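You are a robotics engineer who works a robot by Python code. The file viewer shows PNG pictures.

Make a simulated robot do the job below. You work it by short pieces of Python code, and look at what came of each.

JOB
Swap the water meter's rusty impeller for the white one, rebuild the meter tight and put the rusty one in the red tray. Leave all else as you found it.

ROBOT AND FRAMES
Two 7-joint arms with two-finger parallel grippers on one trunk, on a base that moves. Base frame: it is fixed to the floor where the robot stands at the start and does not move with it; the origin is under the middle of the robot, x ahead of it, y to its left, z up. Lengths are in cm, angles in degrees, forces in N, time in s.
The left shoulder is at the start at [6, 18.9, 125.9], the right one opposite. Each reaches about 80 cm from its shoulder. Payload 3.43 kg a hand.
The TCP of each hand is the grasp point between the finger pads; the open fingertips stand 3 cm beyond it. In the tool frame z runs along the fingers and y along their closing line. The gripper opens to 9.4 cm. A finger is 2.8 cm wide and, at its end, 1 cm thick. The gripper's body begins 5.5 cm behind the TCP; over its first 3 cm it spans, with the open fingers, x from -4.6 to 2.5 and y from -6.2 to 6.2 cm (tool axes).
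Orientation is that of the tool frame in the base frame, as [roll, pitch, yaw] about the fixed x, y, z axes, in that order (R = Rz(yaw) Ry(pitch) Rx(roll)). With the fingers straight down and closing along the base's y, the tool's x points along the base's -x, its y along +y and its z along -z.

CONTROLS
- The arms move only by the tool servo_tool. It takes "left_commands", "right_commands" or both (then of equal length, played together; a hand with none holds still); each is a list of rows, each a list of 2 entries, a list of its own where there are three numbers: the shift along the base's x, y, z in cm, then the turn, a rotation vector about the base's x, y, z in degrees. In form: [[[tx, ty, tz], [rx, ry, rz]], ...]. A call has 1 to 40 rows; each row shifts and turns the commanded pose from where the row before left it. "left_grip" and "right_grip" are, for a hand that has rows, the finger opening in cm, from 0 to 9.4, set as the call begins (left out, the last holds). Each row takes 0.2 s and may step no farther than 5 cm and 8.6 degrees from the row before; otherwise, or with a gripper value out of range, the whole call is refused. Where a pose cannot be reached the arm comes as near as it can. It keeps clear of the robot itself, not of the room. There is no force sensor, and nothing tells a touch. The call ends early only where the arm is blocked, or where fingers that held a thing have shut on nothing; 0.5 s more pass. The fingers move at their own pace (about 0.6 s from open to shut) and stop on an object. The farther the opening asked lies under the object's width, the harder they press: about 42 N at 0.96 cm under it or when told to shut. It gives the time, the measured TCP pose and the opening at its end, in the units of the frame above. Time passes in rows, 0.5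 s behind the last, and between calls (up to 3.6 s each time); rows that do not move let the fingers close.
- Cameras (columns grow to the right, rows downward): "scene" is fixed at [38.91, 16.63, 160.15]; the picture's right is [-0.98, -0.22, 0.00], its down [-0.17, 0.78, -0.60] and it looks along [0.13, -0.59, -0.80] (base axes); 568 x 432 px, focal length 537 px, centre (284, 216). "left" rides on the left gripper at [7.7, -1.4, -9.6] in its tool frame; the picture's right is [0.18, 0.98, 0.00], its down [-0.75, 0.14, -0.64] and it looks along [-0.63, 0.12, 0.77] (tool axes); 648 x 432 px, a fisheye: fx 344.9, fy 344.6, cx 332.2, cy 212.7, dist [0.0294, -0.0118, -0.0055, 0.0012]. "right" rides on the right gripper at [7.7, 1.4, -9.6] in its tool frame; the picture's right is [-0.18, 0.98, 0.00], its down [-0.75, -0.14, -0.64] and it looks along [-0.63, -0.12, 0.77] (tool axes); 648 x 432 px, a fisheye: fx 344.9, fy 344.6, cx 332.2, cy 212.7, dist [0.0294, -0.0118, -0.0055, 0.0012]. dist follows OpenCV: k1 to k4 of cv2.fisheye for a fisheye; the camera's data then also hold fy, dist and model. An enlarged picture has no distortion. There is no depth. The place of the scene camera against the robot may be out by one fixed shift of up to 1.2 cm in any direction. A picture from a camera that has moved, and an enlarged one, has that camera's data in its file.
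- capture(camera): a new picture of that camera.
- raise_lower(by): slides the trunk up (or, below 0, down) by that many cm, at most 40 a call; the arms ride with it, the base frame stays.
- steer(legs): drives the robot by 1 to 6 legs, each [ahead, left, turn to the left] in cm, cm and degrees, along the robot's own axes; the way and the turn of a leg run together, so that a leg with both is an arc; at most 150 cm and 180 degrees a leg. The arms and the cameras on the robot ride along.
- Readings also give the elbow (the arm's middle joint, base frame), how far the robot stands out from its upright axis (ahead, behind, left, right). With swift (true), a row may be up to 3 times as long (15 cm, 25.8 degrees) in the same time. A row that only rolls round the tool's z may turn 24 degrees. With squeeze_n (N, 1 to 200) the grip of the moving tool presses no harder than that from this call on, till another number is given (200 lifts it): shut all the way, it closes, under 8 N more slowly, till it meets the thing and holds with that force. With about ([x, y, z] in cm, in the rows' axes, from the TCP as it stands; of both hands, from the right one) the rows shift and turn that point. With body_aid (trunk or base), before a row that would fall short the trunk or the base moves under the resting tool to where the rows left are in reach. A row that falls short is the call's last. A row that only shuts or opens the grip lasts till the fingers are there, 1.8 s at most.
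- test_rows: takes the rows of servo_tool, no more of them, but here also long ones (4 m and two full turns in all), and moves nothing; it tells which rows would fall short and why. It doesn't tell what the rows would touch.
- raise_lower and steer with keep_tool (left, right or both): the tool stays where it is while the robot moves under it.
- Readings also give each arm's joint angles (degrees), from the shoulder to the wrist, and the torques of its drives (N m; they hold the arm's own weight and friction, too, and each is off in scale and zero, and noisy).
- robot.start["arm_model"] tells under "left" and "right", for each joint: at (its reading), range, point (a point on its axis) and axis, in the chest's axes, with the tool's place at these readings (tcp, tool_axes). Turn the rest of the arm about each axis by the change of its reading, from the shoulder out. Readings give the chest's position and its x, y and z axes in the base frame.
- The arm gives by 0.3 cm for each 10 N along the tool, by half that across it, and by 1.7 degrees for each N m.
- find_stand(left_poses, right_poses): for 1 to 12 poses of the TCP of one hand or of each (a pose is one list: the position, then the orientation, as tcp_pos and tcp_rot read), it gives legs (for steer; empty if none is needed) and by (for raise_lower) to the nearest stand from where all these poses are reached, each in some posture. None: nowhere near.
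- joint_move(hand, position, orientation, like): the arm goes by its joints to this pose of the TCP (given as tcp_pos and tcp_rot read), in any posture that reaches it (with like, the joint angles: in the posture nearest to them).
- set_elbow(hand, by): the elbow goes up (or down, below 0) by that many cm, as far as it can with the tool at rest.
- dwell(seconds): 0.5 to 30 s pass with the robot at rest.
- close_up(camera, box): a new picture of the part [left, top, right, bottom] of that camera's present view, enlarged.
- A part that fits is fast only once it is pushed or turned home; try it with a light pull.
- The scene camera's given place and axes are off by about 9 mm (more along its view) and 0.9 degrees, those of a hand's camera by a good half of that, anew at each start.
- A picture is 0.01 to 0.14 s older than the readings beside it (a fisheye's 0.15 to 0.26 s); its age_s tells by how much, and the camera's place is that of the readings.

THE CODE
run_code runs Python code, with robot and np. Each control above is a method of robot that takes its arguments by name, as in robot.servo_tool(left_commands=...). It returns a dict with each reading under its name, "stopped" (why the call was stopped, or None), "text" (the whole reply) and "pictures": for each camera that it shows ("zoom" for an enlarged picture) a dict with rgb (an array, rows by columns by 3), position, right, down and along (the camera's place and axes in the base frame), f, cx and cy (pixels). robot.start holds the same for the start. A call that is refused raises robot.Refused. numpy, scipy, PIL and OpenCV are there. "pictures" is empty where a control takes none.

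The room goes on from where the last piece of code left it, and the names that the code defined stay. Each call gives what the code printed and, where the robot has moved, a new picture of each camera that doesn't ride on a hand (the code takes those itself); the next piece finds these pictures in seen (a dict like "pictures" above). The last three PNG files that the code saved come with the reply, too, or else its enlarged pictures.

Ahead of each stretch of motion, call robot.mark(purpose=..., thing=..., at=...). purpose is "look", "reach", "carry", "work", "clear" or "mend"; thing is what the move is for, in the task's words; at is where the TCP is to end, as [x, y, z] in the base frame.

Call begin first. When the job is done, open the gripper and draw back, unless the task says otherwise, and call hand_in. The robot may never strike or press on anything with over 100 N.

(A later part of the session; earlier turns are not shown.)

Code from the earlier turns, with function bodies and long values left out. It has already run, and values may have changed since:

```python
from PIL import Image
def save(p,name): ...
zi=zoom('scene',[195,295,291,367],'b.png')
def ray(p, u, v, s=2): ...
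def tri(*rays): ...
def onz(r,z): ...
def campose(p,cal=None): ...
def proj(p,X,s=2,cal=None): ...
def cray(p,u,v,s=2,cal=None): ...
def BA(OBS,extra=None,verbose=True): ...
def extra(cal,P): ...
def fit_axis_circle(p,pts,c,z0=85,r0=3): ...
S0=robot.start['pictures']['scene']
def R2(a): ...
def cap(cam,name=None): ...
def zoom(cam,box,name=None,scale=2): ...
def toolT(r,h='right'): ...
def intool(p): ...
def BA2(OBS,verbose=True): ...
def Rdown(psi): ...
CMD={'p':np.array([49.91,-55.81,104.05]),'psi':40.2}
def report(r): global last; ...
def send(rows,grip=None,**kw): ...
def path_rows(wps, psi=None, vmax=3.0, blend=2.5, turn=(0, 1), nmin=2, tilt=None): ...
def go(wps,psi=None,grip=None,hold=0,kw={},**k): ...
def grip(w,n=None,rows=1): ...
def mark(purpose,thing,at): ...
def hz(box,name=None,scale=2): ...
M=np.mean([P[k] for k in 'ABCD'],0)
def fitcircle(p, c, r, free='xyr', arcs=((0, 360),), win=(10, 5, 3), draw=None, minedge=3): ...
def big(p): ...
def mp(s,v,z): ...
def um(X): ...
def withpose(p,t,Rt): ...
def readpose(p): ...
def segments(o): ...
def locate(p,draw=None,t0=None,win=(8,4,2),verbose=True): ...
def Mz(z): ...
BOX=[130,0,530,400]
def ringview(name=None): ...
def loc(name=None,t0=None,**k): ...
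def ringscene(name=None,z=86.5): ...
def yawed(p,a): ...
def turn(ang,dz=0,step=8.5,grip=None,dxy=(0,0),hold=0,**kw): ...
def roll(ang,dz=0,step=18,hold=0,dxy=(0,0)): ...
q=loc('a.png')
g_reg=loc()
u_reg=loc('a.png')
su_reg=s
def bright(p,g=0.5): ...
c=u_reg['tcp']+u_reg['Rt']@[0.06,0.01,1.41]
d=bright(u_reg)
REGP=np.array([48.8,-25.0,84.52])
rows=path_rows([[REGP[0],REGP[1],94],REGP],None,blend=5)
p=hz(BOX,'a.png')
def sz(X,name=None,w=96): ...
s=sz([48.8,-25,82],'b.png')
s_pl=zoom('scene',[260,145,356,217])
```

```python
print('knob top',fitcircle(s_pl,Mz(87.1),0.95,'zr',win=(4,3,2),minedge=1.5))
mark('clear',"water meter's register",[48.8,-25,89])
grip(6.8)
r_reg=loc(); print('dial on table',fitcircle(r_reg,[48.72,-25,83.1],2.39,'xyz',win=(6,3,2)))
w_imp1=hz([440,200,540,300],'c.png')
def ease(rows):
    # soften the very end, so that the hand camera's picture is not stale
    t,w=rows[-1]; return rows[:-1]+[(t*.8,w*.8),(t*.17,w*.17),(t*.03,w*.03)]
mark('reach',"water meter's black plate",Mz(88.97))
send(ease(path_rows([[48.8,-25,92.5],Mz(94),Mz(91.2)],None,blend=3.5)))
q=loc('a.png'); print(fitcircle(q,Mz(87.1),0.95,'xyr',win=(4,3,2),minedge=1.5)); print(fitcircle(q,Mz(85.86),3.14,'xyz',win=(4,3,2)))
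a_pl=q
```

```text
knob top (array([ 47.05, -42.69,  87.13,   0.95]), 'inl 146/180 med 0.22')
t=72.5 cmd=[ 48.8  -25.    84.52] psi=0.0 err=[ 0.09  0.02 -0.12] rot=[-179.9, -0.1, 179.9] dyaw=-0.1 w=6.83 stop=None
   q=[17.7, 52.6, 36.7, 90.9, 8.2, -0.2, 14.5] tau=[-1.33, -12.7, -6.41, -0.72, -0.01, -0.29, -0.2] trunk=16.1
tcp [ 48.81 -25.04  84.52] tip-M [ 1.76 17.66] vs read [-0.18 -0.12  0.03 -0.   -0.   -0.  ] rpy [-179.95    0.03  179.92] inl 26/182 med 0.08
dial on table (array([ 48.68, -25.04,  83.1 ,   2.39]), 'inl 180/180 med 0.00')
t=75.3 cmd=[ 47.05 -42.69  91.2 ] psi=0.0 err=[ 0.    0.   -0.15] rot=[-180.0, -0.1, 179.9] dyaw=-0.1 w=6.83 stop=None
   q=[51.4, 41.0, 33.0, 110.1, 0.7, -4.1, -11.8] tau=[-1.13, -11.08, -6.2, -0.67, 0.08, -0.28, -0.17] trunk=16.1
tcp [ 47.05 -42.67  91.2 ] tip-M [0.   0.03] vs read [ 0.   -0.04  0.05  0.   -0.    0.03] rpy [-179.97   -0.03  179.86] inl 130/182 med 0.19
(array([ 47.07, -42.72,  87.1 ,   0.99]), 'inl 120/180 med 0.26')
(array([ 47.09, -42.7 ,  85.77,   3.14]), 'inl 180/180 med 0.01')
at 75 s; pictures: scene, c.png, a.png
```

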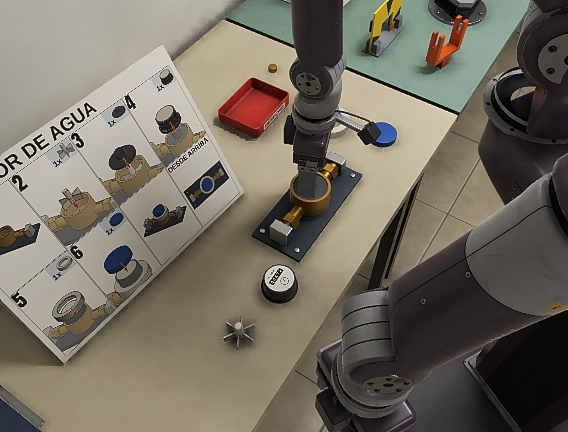

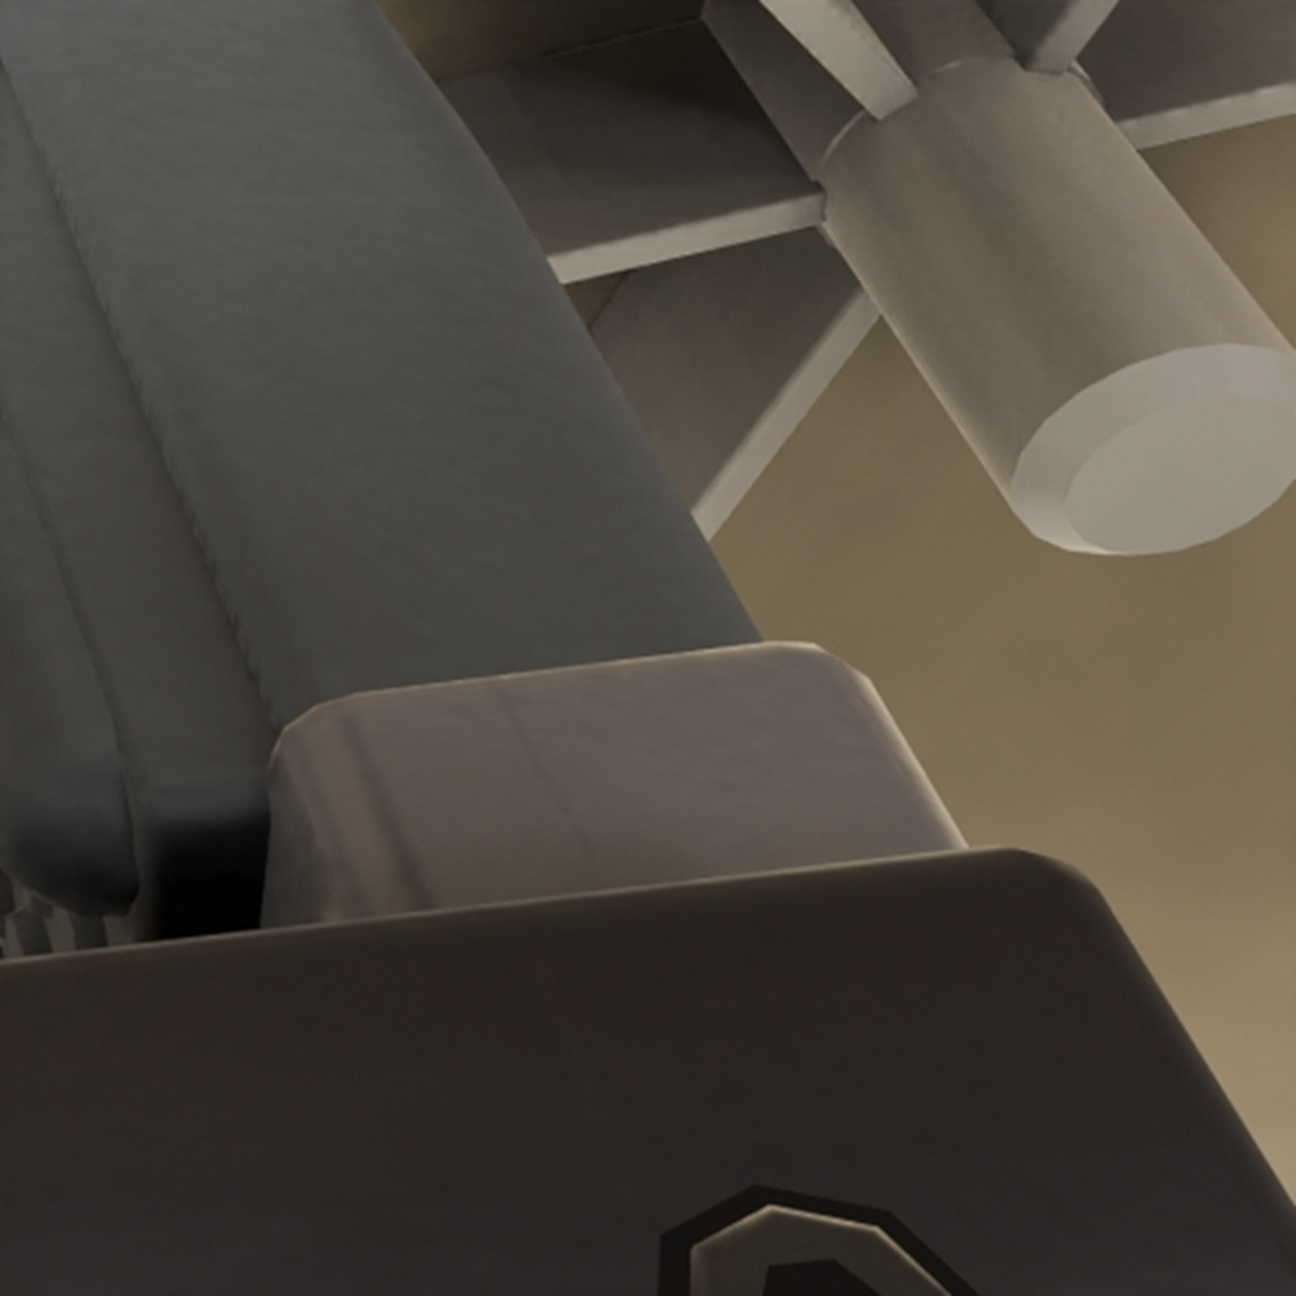

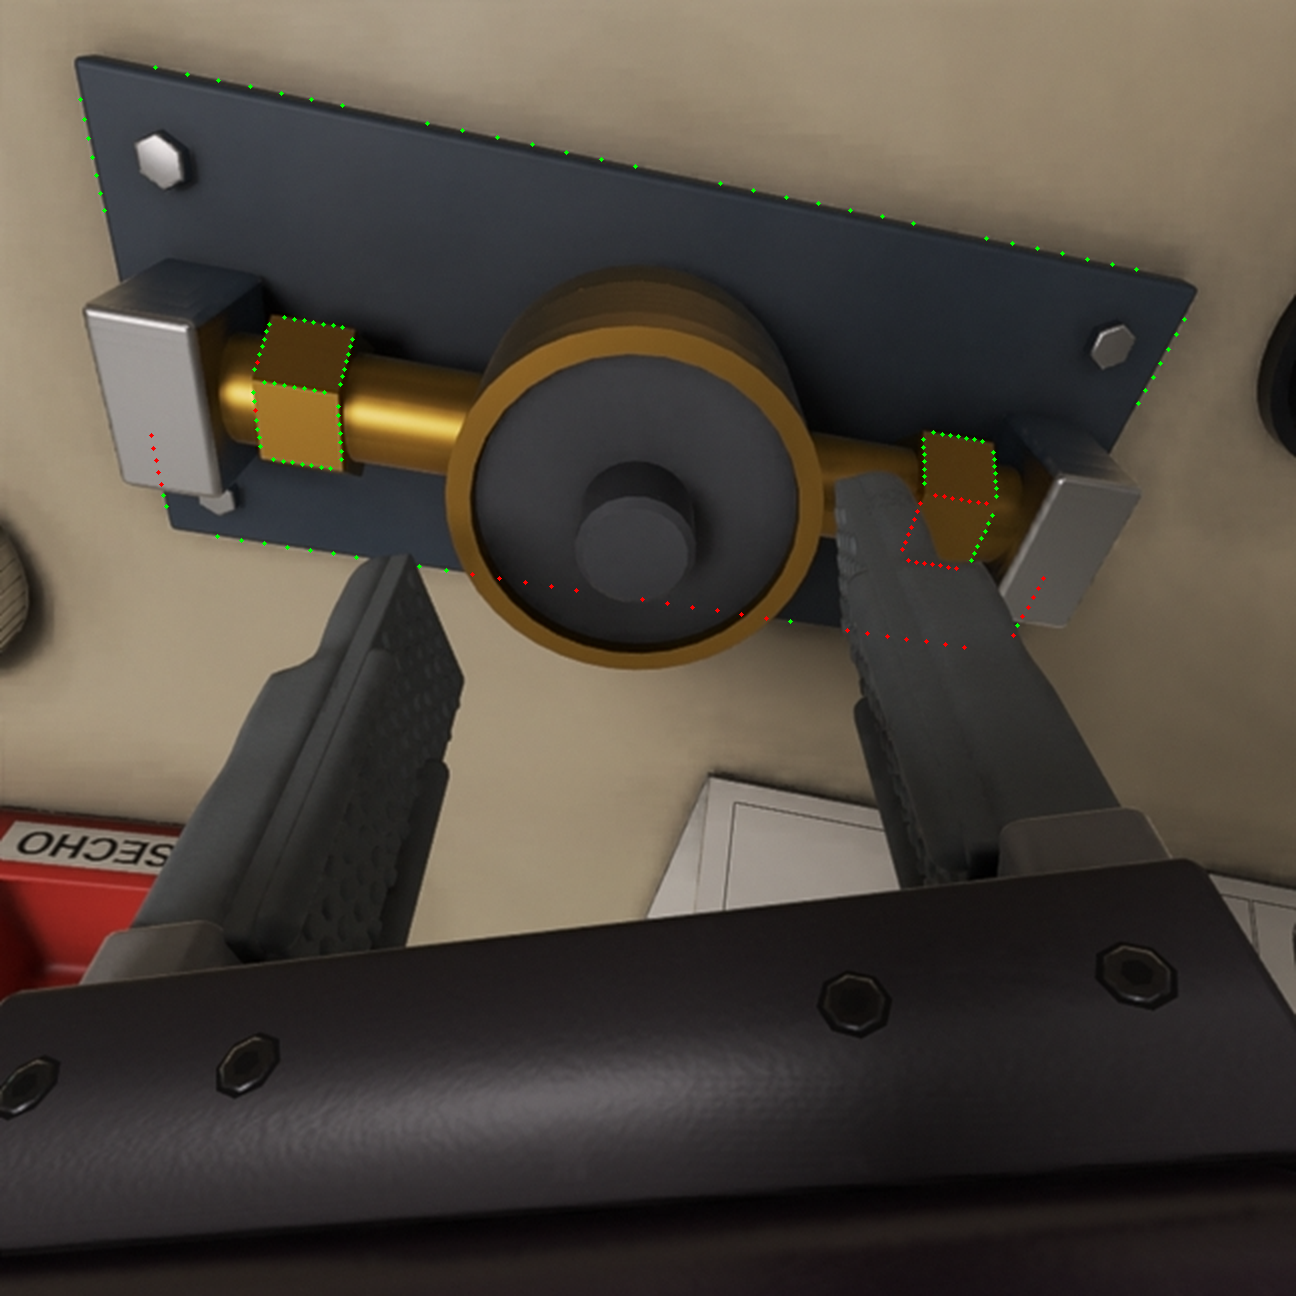

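```python
CMD['p']=q['tcp'].copy()
go([Mz(88.95)],grip=3.4,vmax=1.0)
grip(0,20)
g_pl=loc(); print('knob in tool',fitcircle(intool(g_pl),[0,0,g_pl['tcp'][2]-85.52],1.1,'xy',((-65,65),),win=(4,3,2),minedge=1))
PLP=np.array([57.8,-27.5,83.9])
mark('carry',"water meter's black plate",PLP)
send(ease(path_rows([CMD['p']+[0,0,3.8]],vmax=1.2)))
u_pl=loc(); d=bright(u_pl,.6)
print('plate top in tool',fitcircle(intool(u_pl),[0,0,3.43],3.03,'xyr',((60,300),),win=(5,3,2),draw=d))
Image.fromarray(d).save('a.png')
su_pl=zoom('scene',[260,140,356,212]); Image.fromarray(bright(su_pl,.6)).save('b.png')
```

```text
t=76.7 cmd=[ 47.05 -42.69  88.95] psi=0.0 err=[-0.1   0.05 -0.22] rot=[179.9, 0.0, -180.0] dyaw=0.0 w=3.37 stop=None
   q=[51.6, 45.1, 34.1, 106.8, -1.4, -6.1, -10.0] tau=[-0.78, -11.96, -6.23, -0.33, -0.13, -0.18, -0.09] trunk=15.9
t=77.6 cmd=[ 47.05 -42.69  88.95] psi=0.0 err=[ 0.03  0.04 -0.17] rot=[-179.7, -0.1, 179.9] dyaw=-0.1 w=2.08 stop=None
   q=[51.1, 44.9, 34.3, 106.6, 3.0, -5.9, -13.7] tau=[-1.23, -11.98, -5.97, -0.72, 0.02, -0.36, -0.16] trunk=15.9
tcp [ 47.06 -42.69  88.86] tip-M [ 0.02 -0.  ] vs read [-0.07 -0.09  0.02  0.11 -0.03 -0.13] rpy [-179.84    0.07  179.82] inl 142/182 med 0.18
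knob in tool (array([-0.  , -0.01,  3.34,  1.1 ]), 'inl 62/65 med 0.01')
t=79.4 cmd=[ 47.05 -42.69  92.75] psi=0.0 err=[-0.07  0.1  -0.06] rot=[-179.8, 0.4, 179.8] dyaw=-0.2 w=2.04 stop=None
   q=[51.3, 37.5, 33.3, 111.8, 2.0, -3.1, -13.1] tau=[-0.99, -11.48, -6.42, -0.93, -0.07, -0.25, -0.15] trunk=15.9
tcp [ 47.05 -42.77  92.61] tip-M [ 0.02 -0.08] vs read [ 0.01 -0.11 -0.08  0.02 -0.03 -0.07] rpy [-179.91    0.38  179.94] inl 184/224 med 0.14
plate top in tool (array([-0.05, -0.03,  3.43,  3.11]), 'inl 58/120 med 0.18')
at 79 s; pictures: scene, a.png, b.png
```

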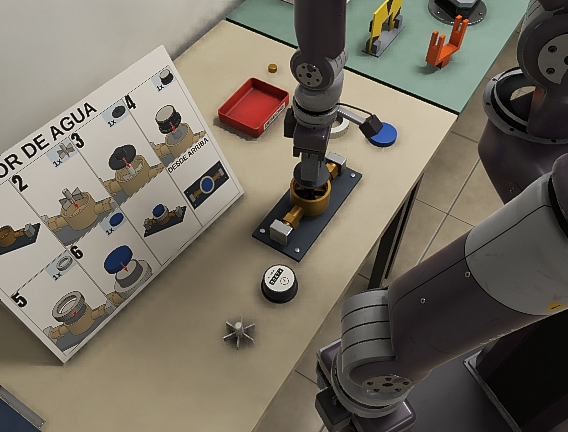

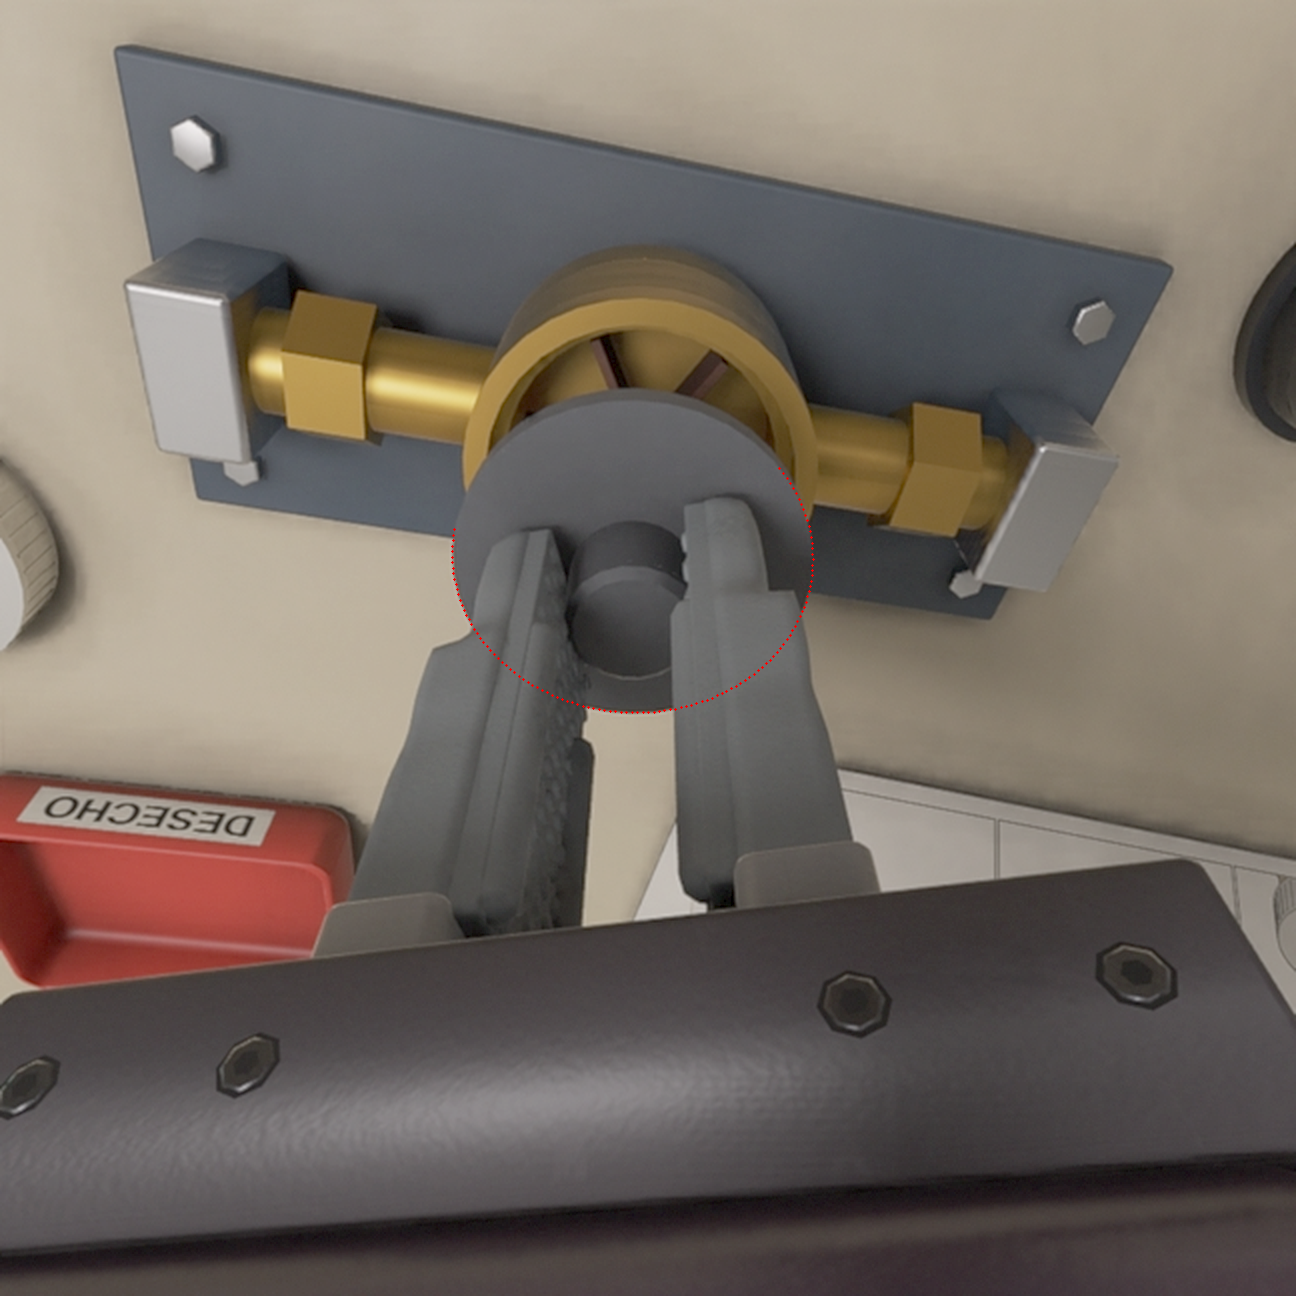

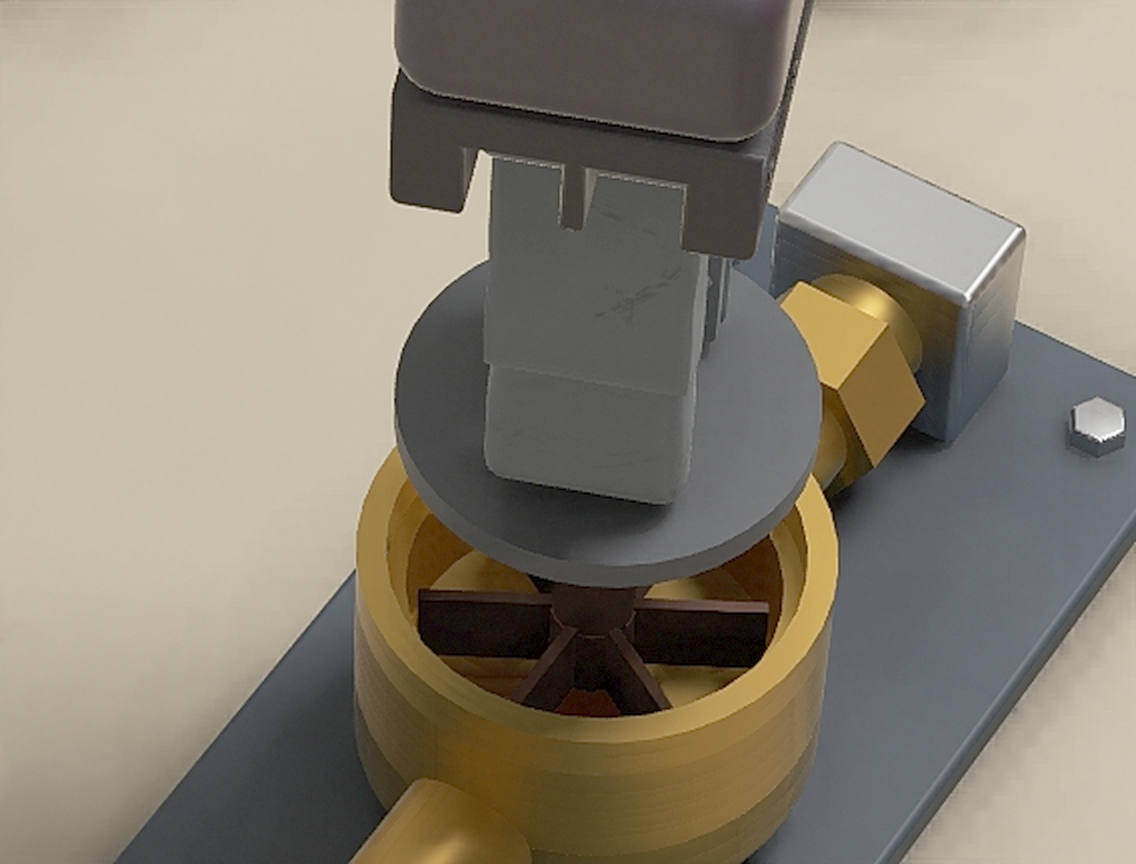

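```python
a=fitcircle(su_pl,[47.07,-42.77,89.27],3.06,'xzr',((-40,220),),win=(4,3,2));print(a)
b=fitcircle(su_pl,a[0][:3]-[0,0,.45],a[0][3],'z',((25,165),),win=(3,2));print(b)
thick=a[0][2]-b[0][2]; print(thick)
CMD['p']=np.array([47.06,-42.72,92.64])
PLP=np.array([57.8,-27.5,80.06+3.34+thick])
rows=path_rows([[PLP[0],PLP[1],92.5],PLP],None,blend=5)
print(robot.test_rows(right_commands=[[t.tolist(),w.tolist()] for t,w in rows])['text'])
assert 0.3<thick<0.7
send(rows)
p=hz(BOX,'a.png'); print(readpose(p)[0])
s=sz([57.8,-27.5,81],'b.png')
print(fitcircle(s,[57.8,-27.5,80.06+thick],3.06,'xy',((-20,220),),win=(8,4,2)))
s_ru=zoom('scene',[260,145,356,217]); Image.fromarray(bright(s_ru,.6)).save('c.png')
```

```text
(array([ 47.03, -42.77,  89.32,   3.09]), 'inl 121/130 med 0.22')
(array([ 47.03, -42.77,  88.82,   3.09]), 'inl 67/70 med 0.19')
0.5046727434289409
every row is in reach
t=82.1 cmd=[ 57.8 -27.5  83.9] psi=0.0 err=[-0.12 -0.01 -0.03] rot=[179.9, 0.1, 180.0] dyaw=0.0 w=2.04 stop=None
   q=[25.9, 61.9, 26.5, 78.8, 0.0, 12.5, 14.3] tau=[-0.41, -14.69, -7.64, -2.21, 0.08, -0.38, -0.16] trunk=15.9
[ 57.71 -27.38  83.88]
(array([ 57.55, -27.48,  80.56,   3.06]), 'inl 56/120 med 0.24')
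at 82 s; pictures: scene, a.png, b.png, c.png
```

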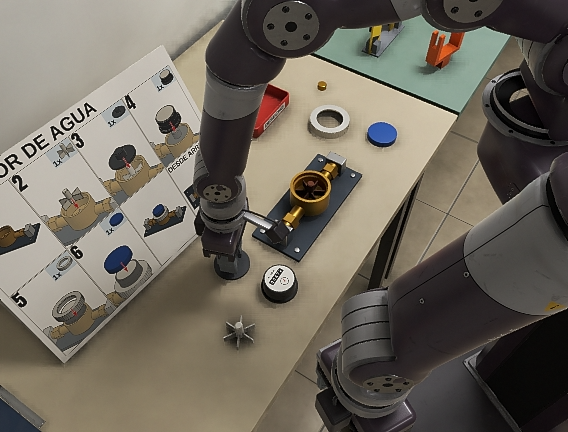

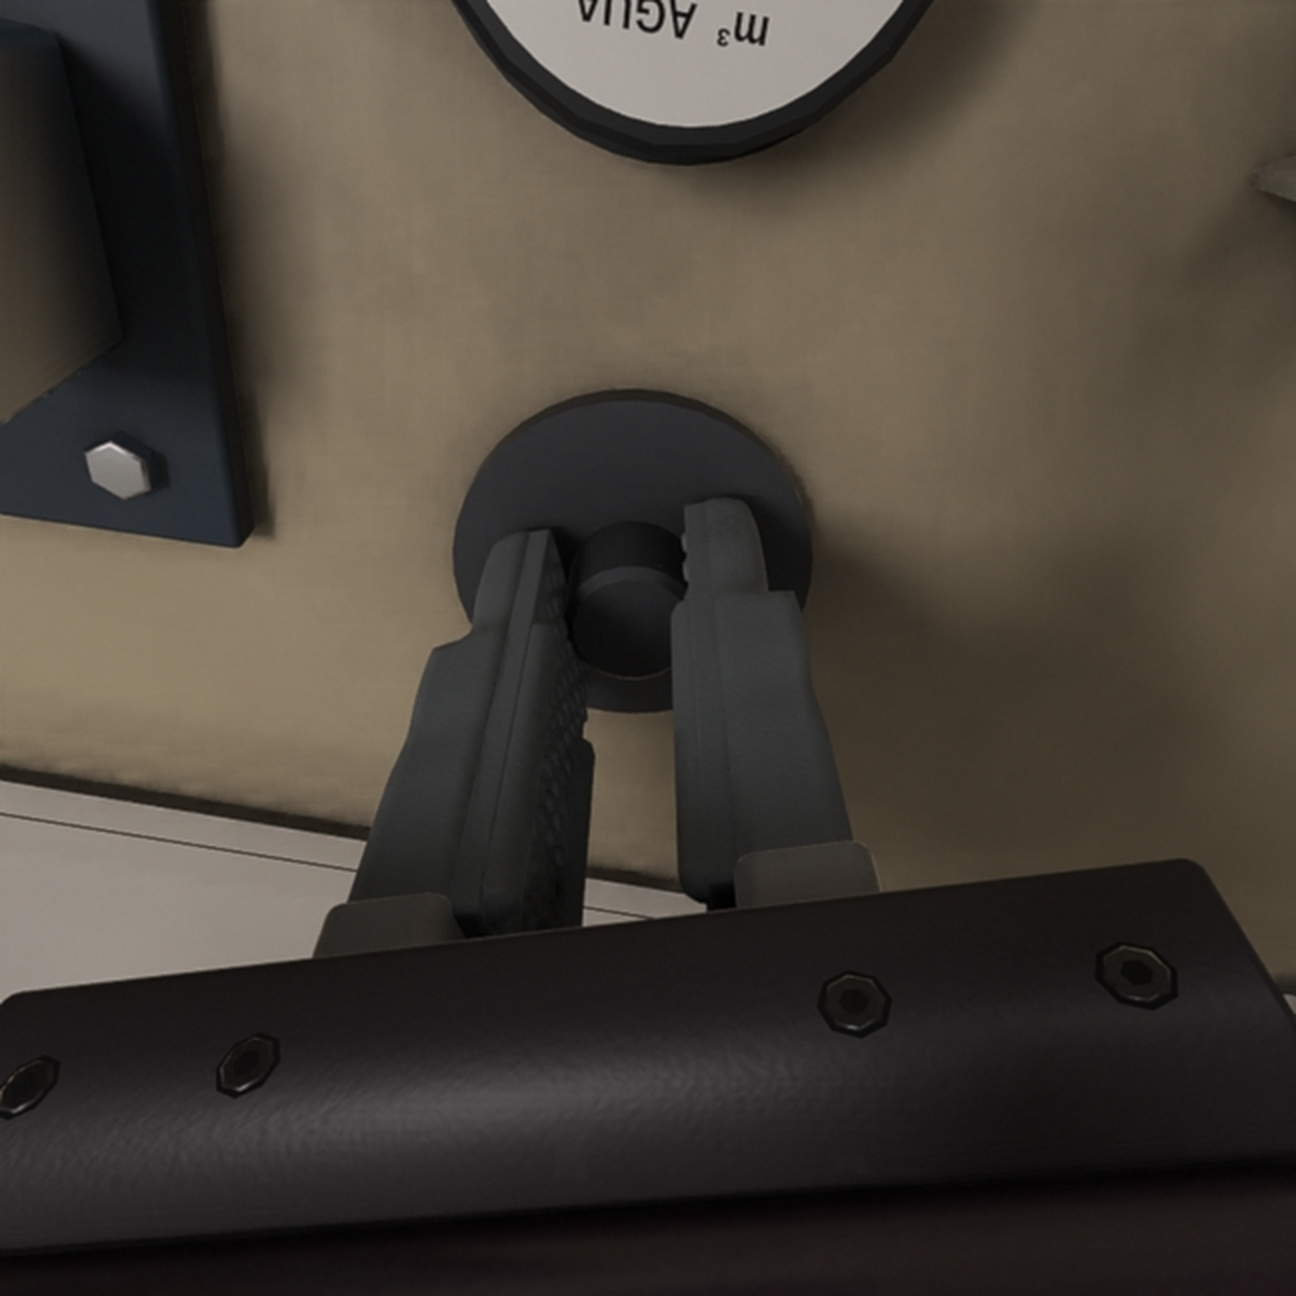

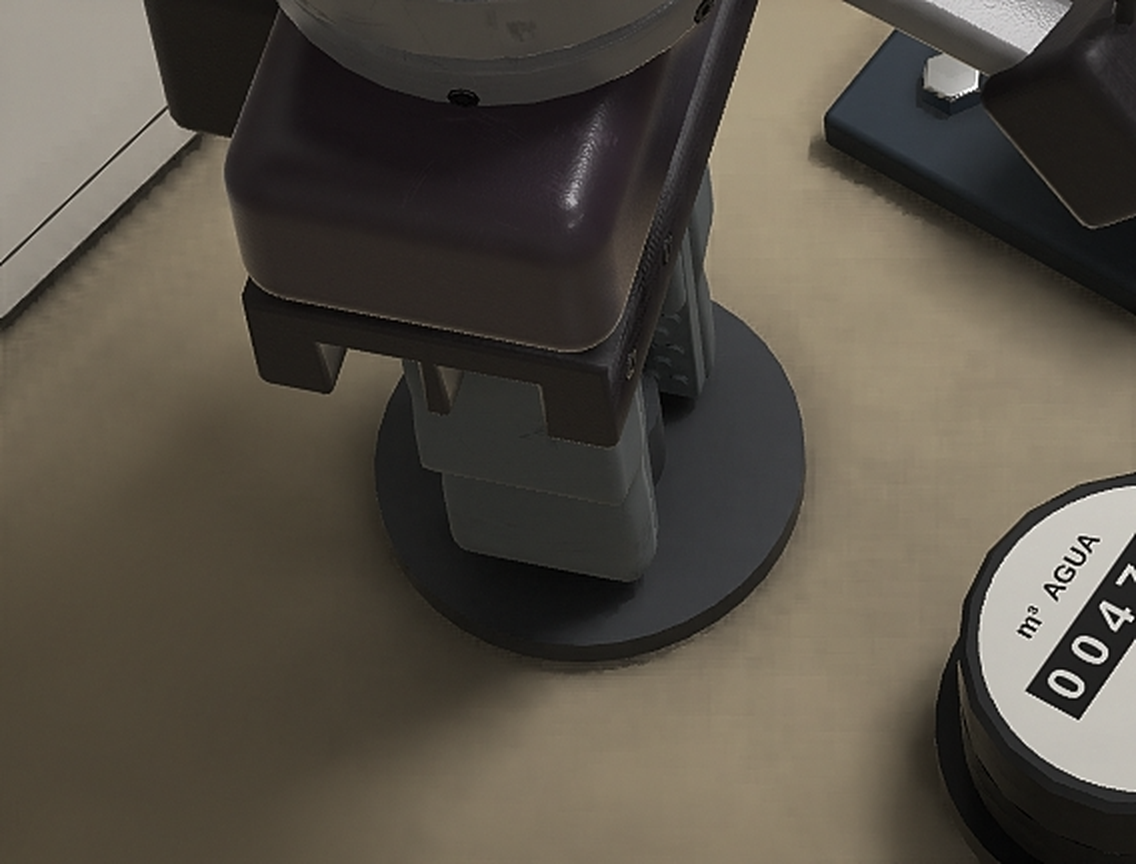

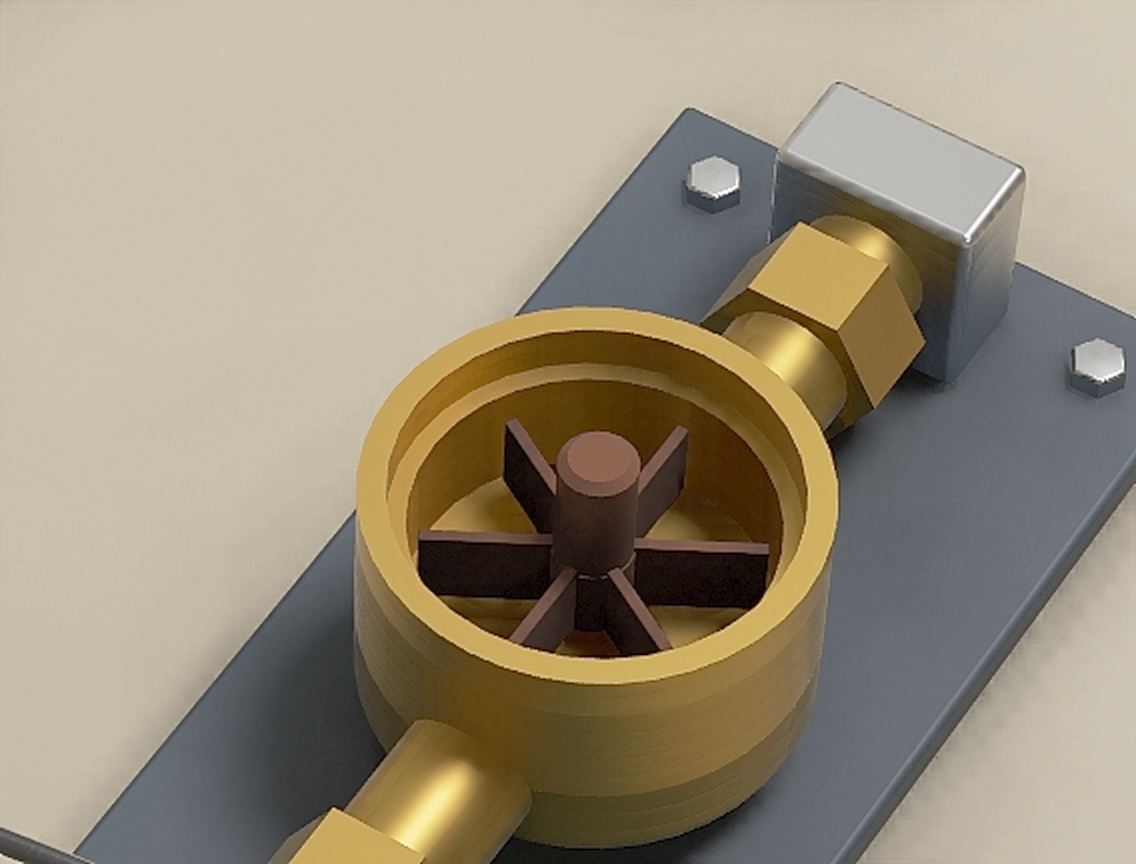

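```python
print('stem top',fit_axis_circle(s_ru,[(567,456),(632,458),(600,433),(600,481)],M))
print('chamfer bottom',fit_axis_circle(s_ru,[(557,464),(641,466),(599,497)],M))
print('vane top',fit_axis_circle(s_ru,[(420,535),(769,549),(512,421),(683,428)],M))
print('vane bot',fit_axis_circle(s_ru,[(420,594),(766,608)],M))
print('ledge',fitcircle(s_ru,Mz(85.05),2.85,'zr',((170,370),),win=(5,3,2)))
print('floor',fit_axis_circle(s_ru,[(430,523),(500,479),(700,492),(745,530)],M))
for q in ((370,322),(548,245),(340,511),(500,620),(688,535)): print(onz(cray(zi,*q),81.45))
mark('clear',"water meter's black plate",[57.8,-27.5,88])
grip(3.2)
r_pl=hz(BOX); print(fitcircle(intool(r_pl),[0,0,3.34],1.1,'xy',((-65,65),),win=(4,3,2),minedge=1))
mark('reach',"rusty impeller",Mz(88.0))
send(ease(path_rows([[57.8,-27.5,91.5],Mz(93),Mz(90.4)],None,blend=3.5)))
q=loc(); a_ru=q
p=hz([250,70,410,230],'a.png'); p=withpose(p,q['tcp'],q['Rt']); a_ruz=p
print(fitcircle(p,Mz(86.4),0.48,'xyr',win=(6,3,2),minedge=1.5))
s_plp=sz([57.8,-27.5,81],'b.png'); print(fitcircle(s_plp,[57.6,-27.5,80.56],3.09,'xy',((170,370),),win=(8,4,2)))
```

```text
stem top (array([86.66,  0.47]), np.float64(0.03))
chamfer bottom (array([81.15,  4.09]), np.float64(0.47))
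vane top (array([84.62,  2.62]), np.float64(0.02))
vane bot (array([85.6 ,  3.17]), np.float64(0.0))
ledge (array([ 47.05, -42.69,  85.02,   2.83]), 'inl 100/100 med 0.20')
floor (array([82.79,  2.99]), np.float64(0.03))
[ 55.36 -16.56  81.45]
[ 53.34 -18.14  81.45]
[ 55.01 -13.92  81.45]
[ 52.58 -12.93  81.45]
[ 50.49 -14.58  81.45]
t=82.6 cmd=[ 57.8 -27.5  83.9] psi=0.0 err=[-0.1  -0.06 -0.06] rot=[179.9, 0.0, 180.0] dyaw=0.0 w=3.15 stop=None
   q=[26.0, 62.0, 26.5, 78.7, 0.2, 12.6, 14.1] tau=[-1.13, -15.12, -8.02, -2.36, 0.01, -0.25, -0.12] trunk=15.9
(array([0.02, 0.01, 3.34, 1.1 ]), 'inl 63/65 med 0.01')
t=85.3 cmd=[ 47.05 -42.69  90.4 ] psi=0.0 err=[-0.06 -0.04  0.04] rot=[179.9, 0.0, 180.0] dyaw=0.0 w=3.15 stop=None
   q=[51.4, 38.2, 39.0, 105.8, -2.0, -3.1, -9.1] tau=[-1.33, -11.6, -6.18, -1.29, 0.04, -0.29, -0.17] trunk=15.9
tcp [ 47.12 -42.62  90.62] tip-M [0.08 0.08] vs read [ 0.06  0.06  0.14  0.03 -0.03 -0.07] rpy [179.95   0.05 179.84] inl 147/182 med 0.12
(array([ 47.18, -42.72,  86.4 ,   0.47]), 'inl 143/180 med 0.19')
(array([ 57.53, -27.5 ,  80.56,   3.09]), 'inl 93/100 med 0.16')
at 85 s; pictures: scene, a.png, b.png
```

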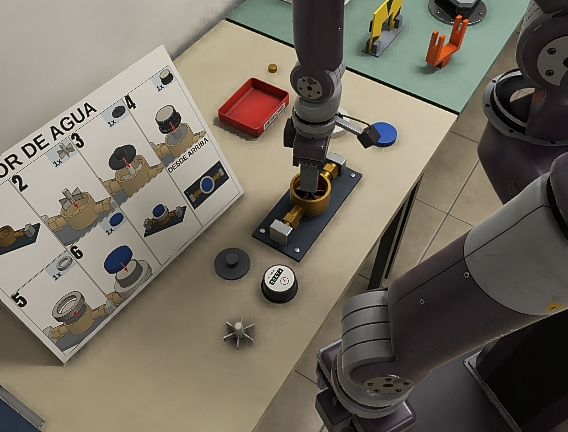

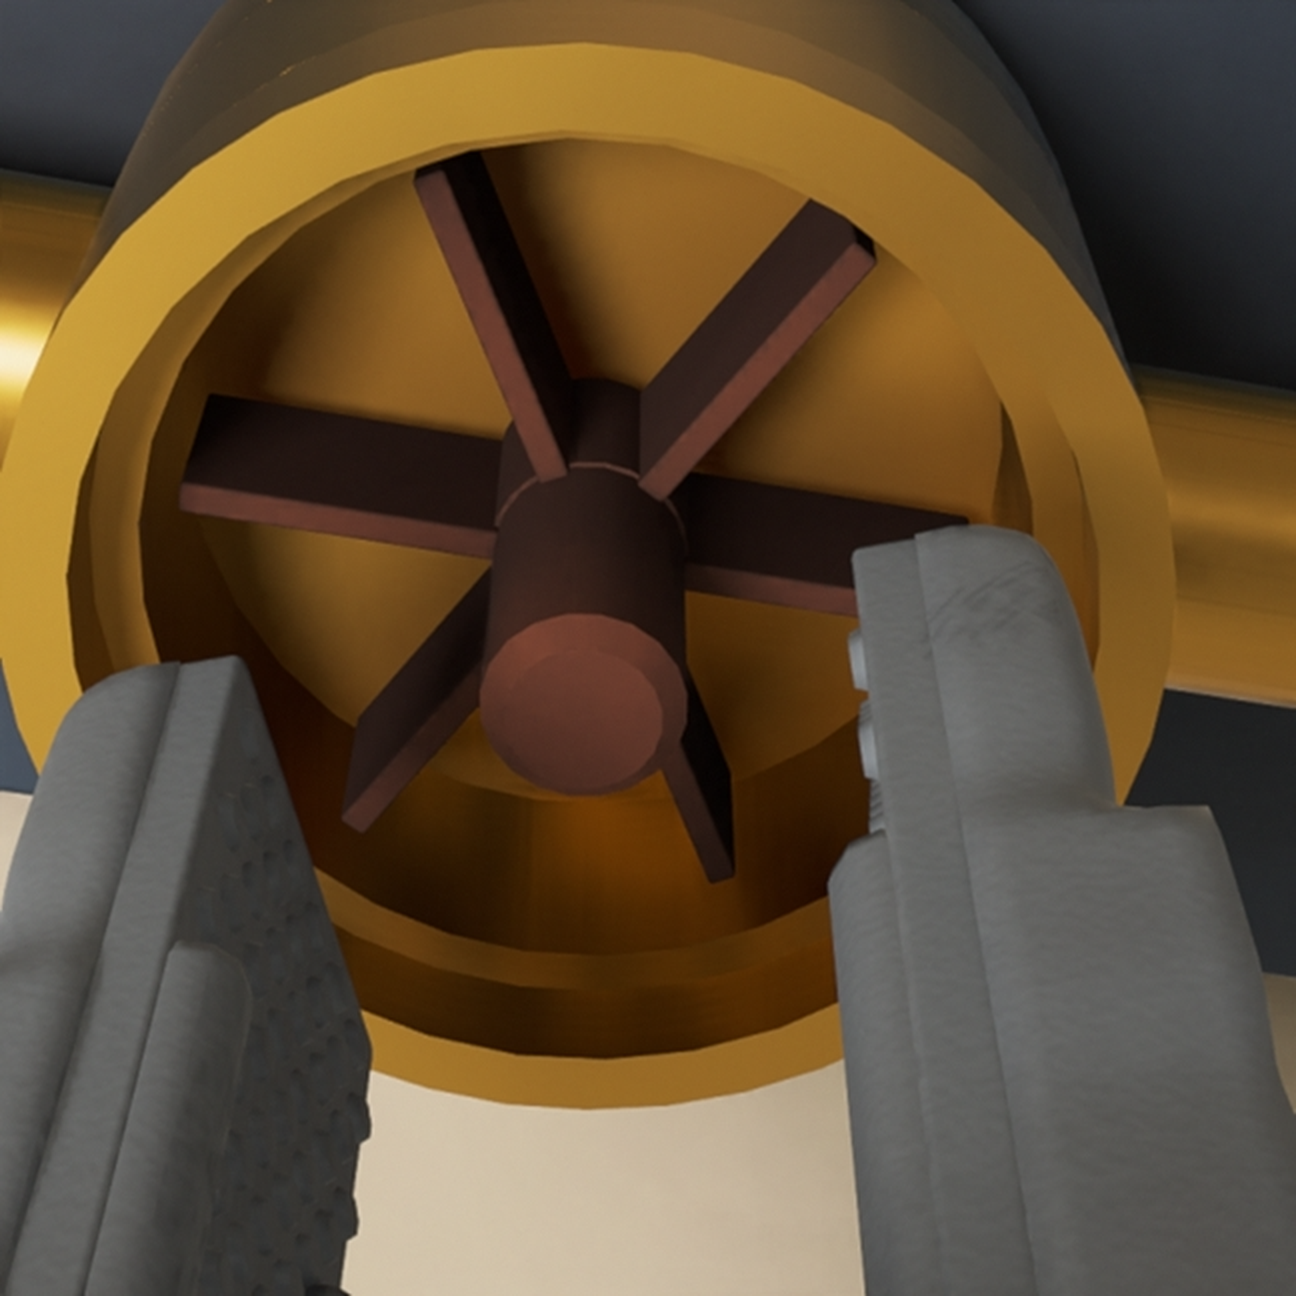

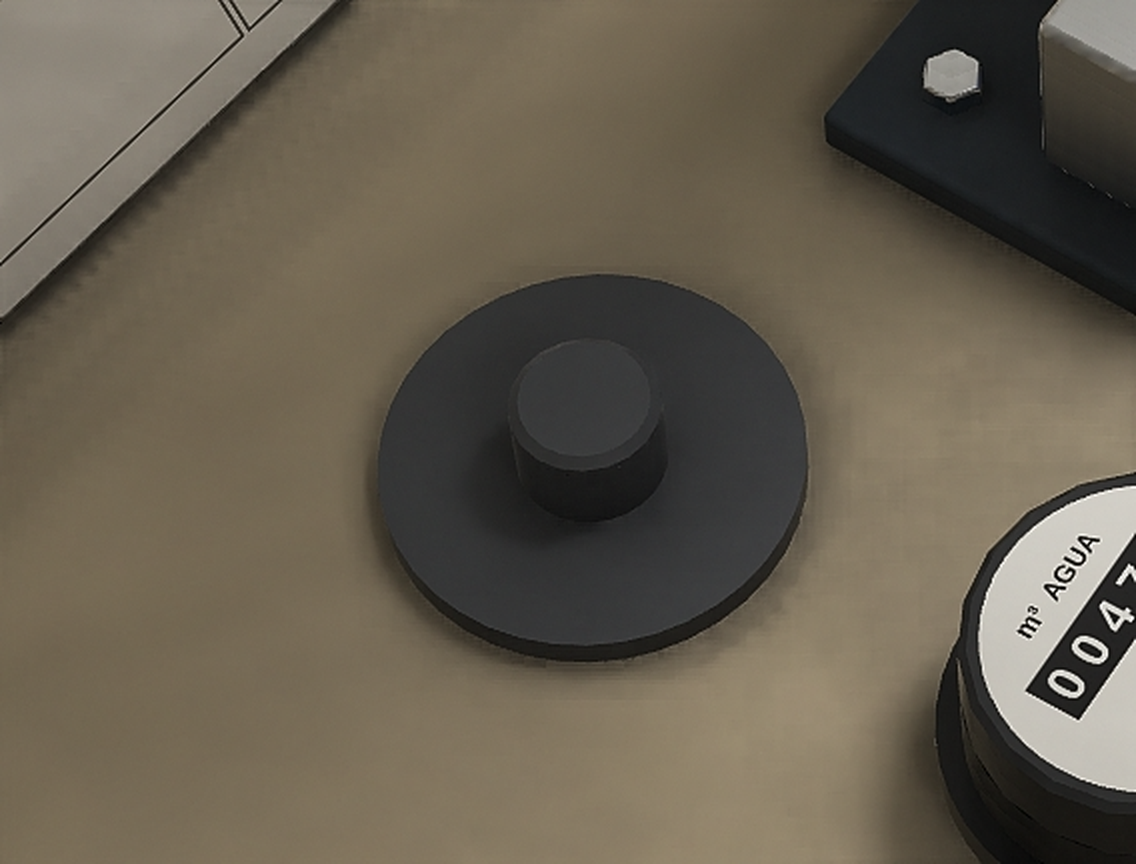

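```python
CMD['p']=q['tcp'].copy()
go([Mz(88.3)],grip=2.3,vmax=0.9)
grip(0,15)
IB=[250,90,410,250]
def hzq(q,box=IB,name=None):
    p=hz(box,name); return withpose(p,q['tcp'],q['Rt'])
g_ru=loc(); g_ruz=hzq(g_ru,name='a.png')
TRAY=np.array([62.6,-64.0,85.3])
mark('carry',"rusty impeller",TRAY)
send(ease(path_rows([CMD['p']+[0,0,4.4]],vmax=1.3)))
u_ru=loc(); u_ruz=hzq(u_ru,name='b.png')
su_ru=zoom('scene',[260,140,356,212]); Image.fromarray(bright(su_ru,.6)).save('c.png')
```

```text
t=86.7 cmd=[ 47.05 -42.69  88.3 ] psi=0.0 err=[-0.2  -0.02 -0.24] rot=[180.0, 0.2, 180.0] dyaw=0.0 w=2.35 stop=None
   q=[51.6, 42.0, 40.9, 102.2, -0.4, -5.3, -10.9] tau=[-1.03, -11.38, -6.27, -0.59, 0.0, -0.17, -0.16] trunk=15.9
t=88.3 cmd=[ 47.05 -42.69  88.3 ] psi=0.0 err=[-0.16 -0.04 -0.26] rot=[-180.0, -0.3, 179.8] dyaw=-0.2 w=1.12 stop=None
   q=[51.8, 42.1, 40.6, 102.0, -1.2, -4.7, -10.2] tau=[0.23, -11.65, -5.53, -0.15, 0.05, -0.15, -0.15] trunk=15.9
tcp [ 46.91 -42.79  88.19] tip-M [-0.14 -0.09] vs read [-0.1  -0.09 -0.02  0.03 -0.03 -0.08] rpy [179.89  -0.05 179.86] inl 145/182 med 0.19
t=90.0 cmd=[ 47.05 -42.69  92.7 ] psi=0.0 err=[-0.07 -0.04 -0.19] rot=[-179.9, -0.3, 179.8] dyaw=-0.2 w=1.12 stop=None
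   q=[51.7, 37.4, 34.9, 110.2, -0.5, -2.4, -10.8] tau=[-1.33, -11.79, -6.27, -0.45, -0.07, -0.3, -0.14] trunk=15.9
tcp [ 46.9  -42.76  92.48] tip-M [-0.16 -0.06] vs read [-0.11 -0.09 -0.04  0.01 -0.05 -0.06] rpy [179.92  -0.17 179.83] inl 186/224 med 0.15
at 90 s; pictures: scene, a.png, b.png, c.png
```

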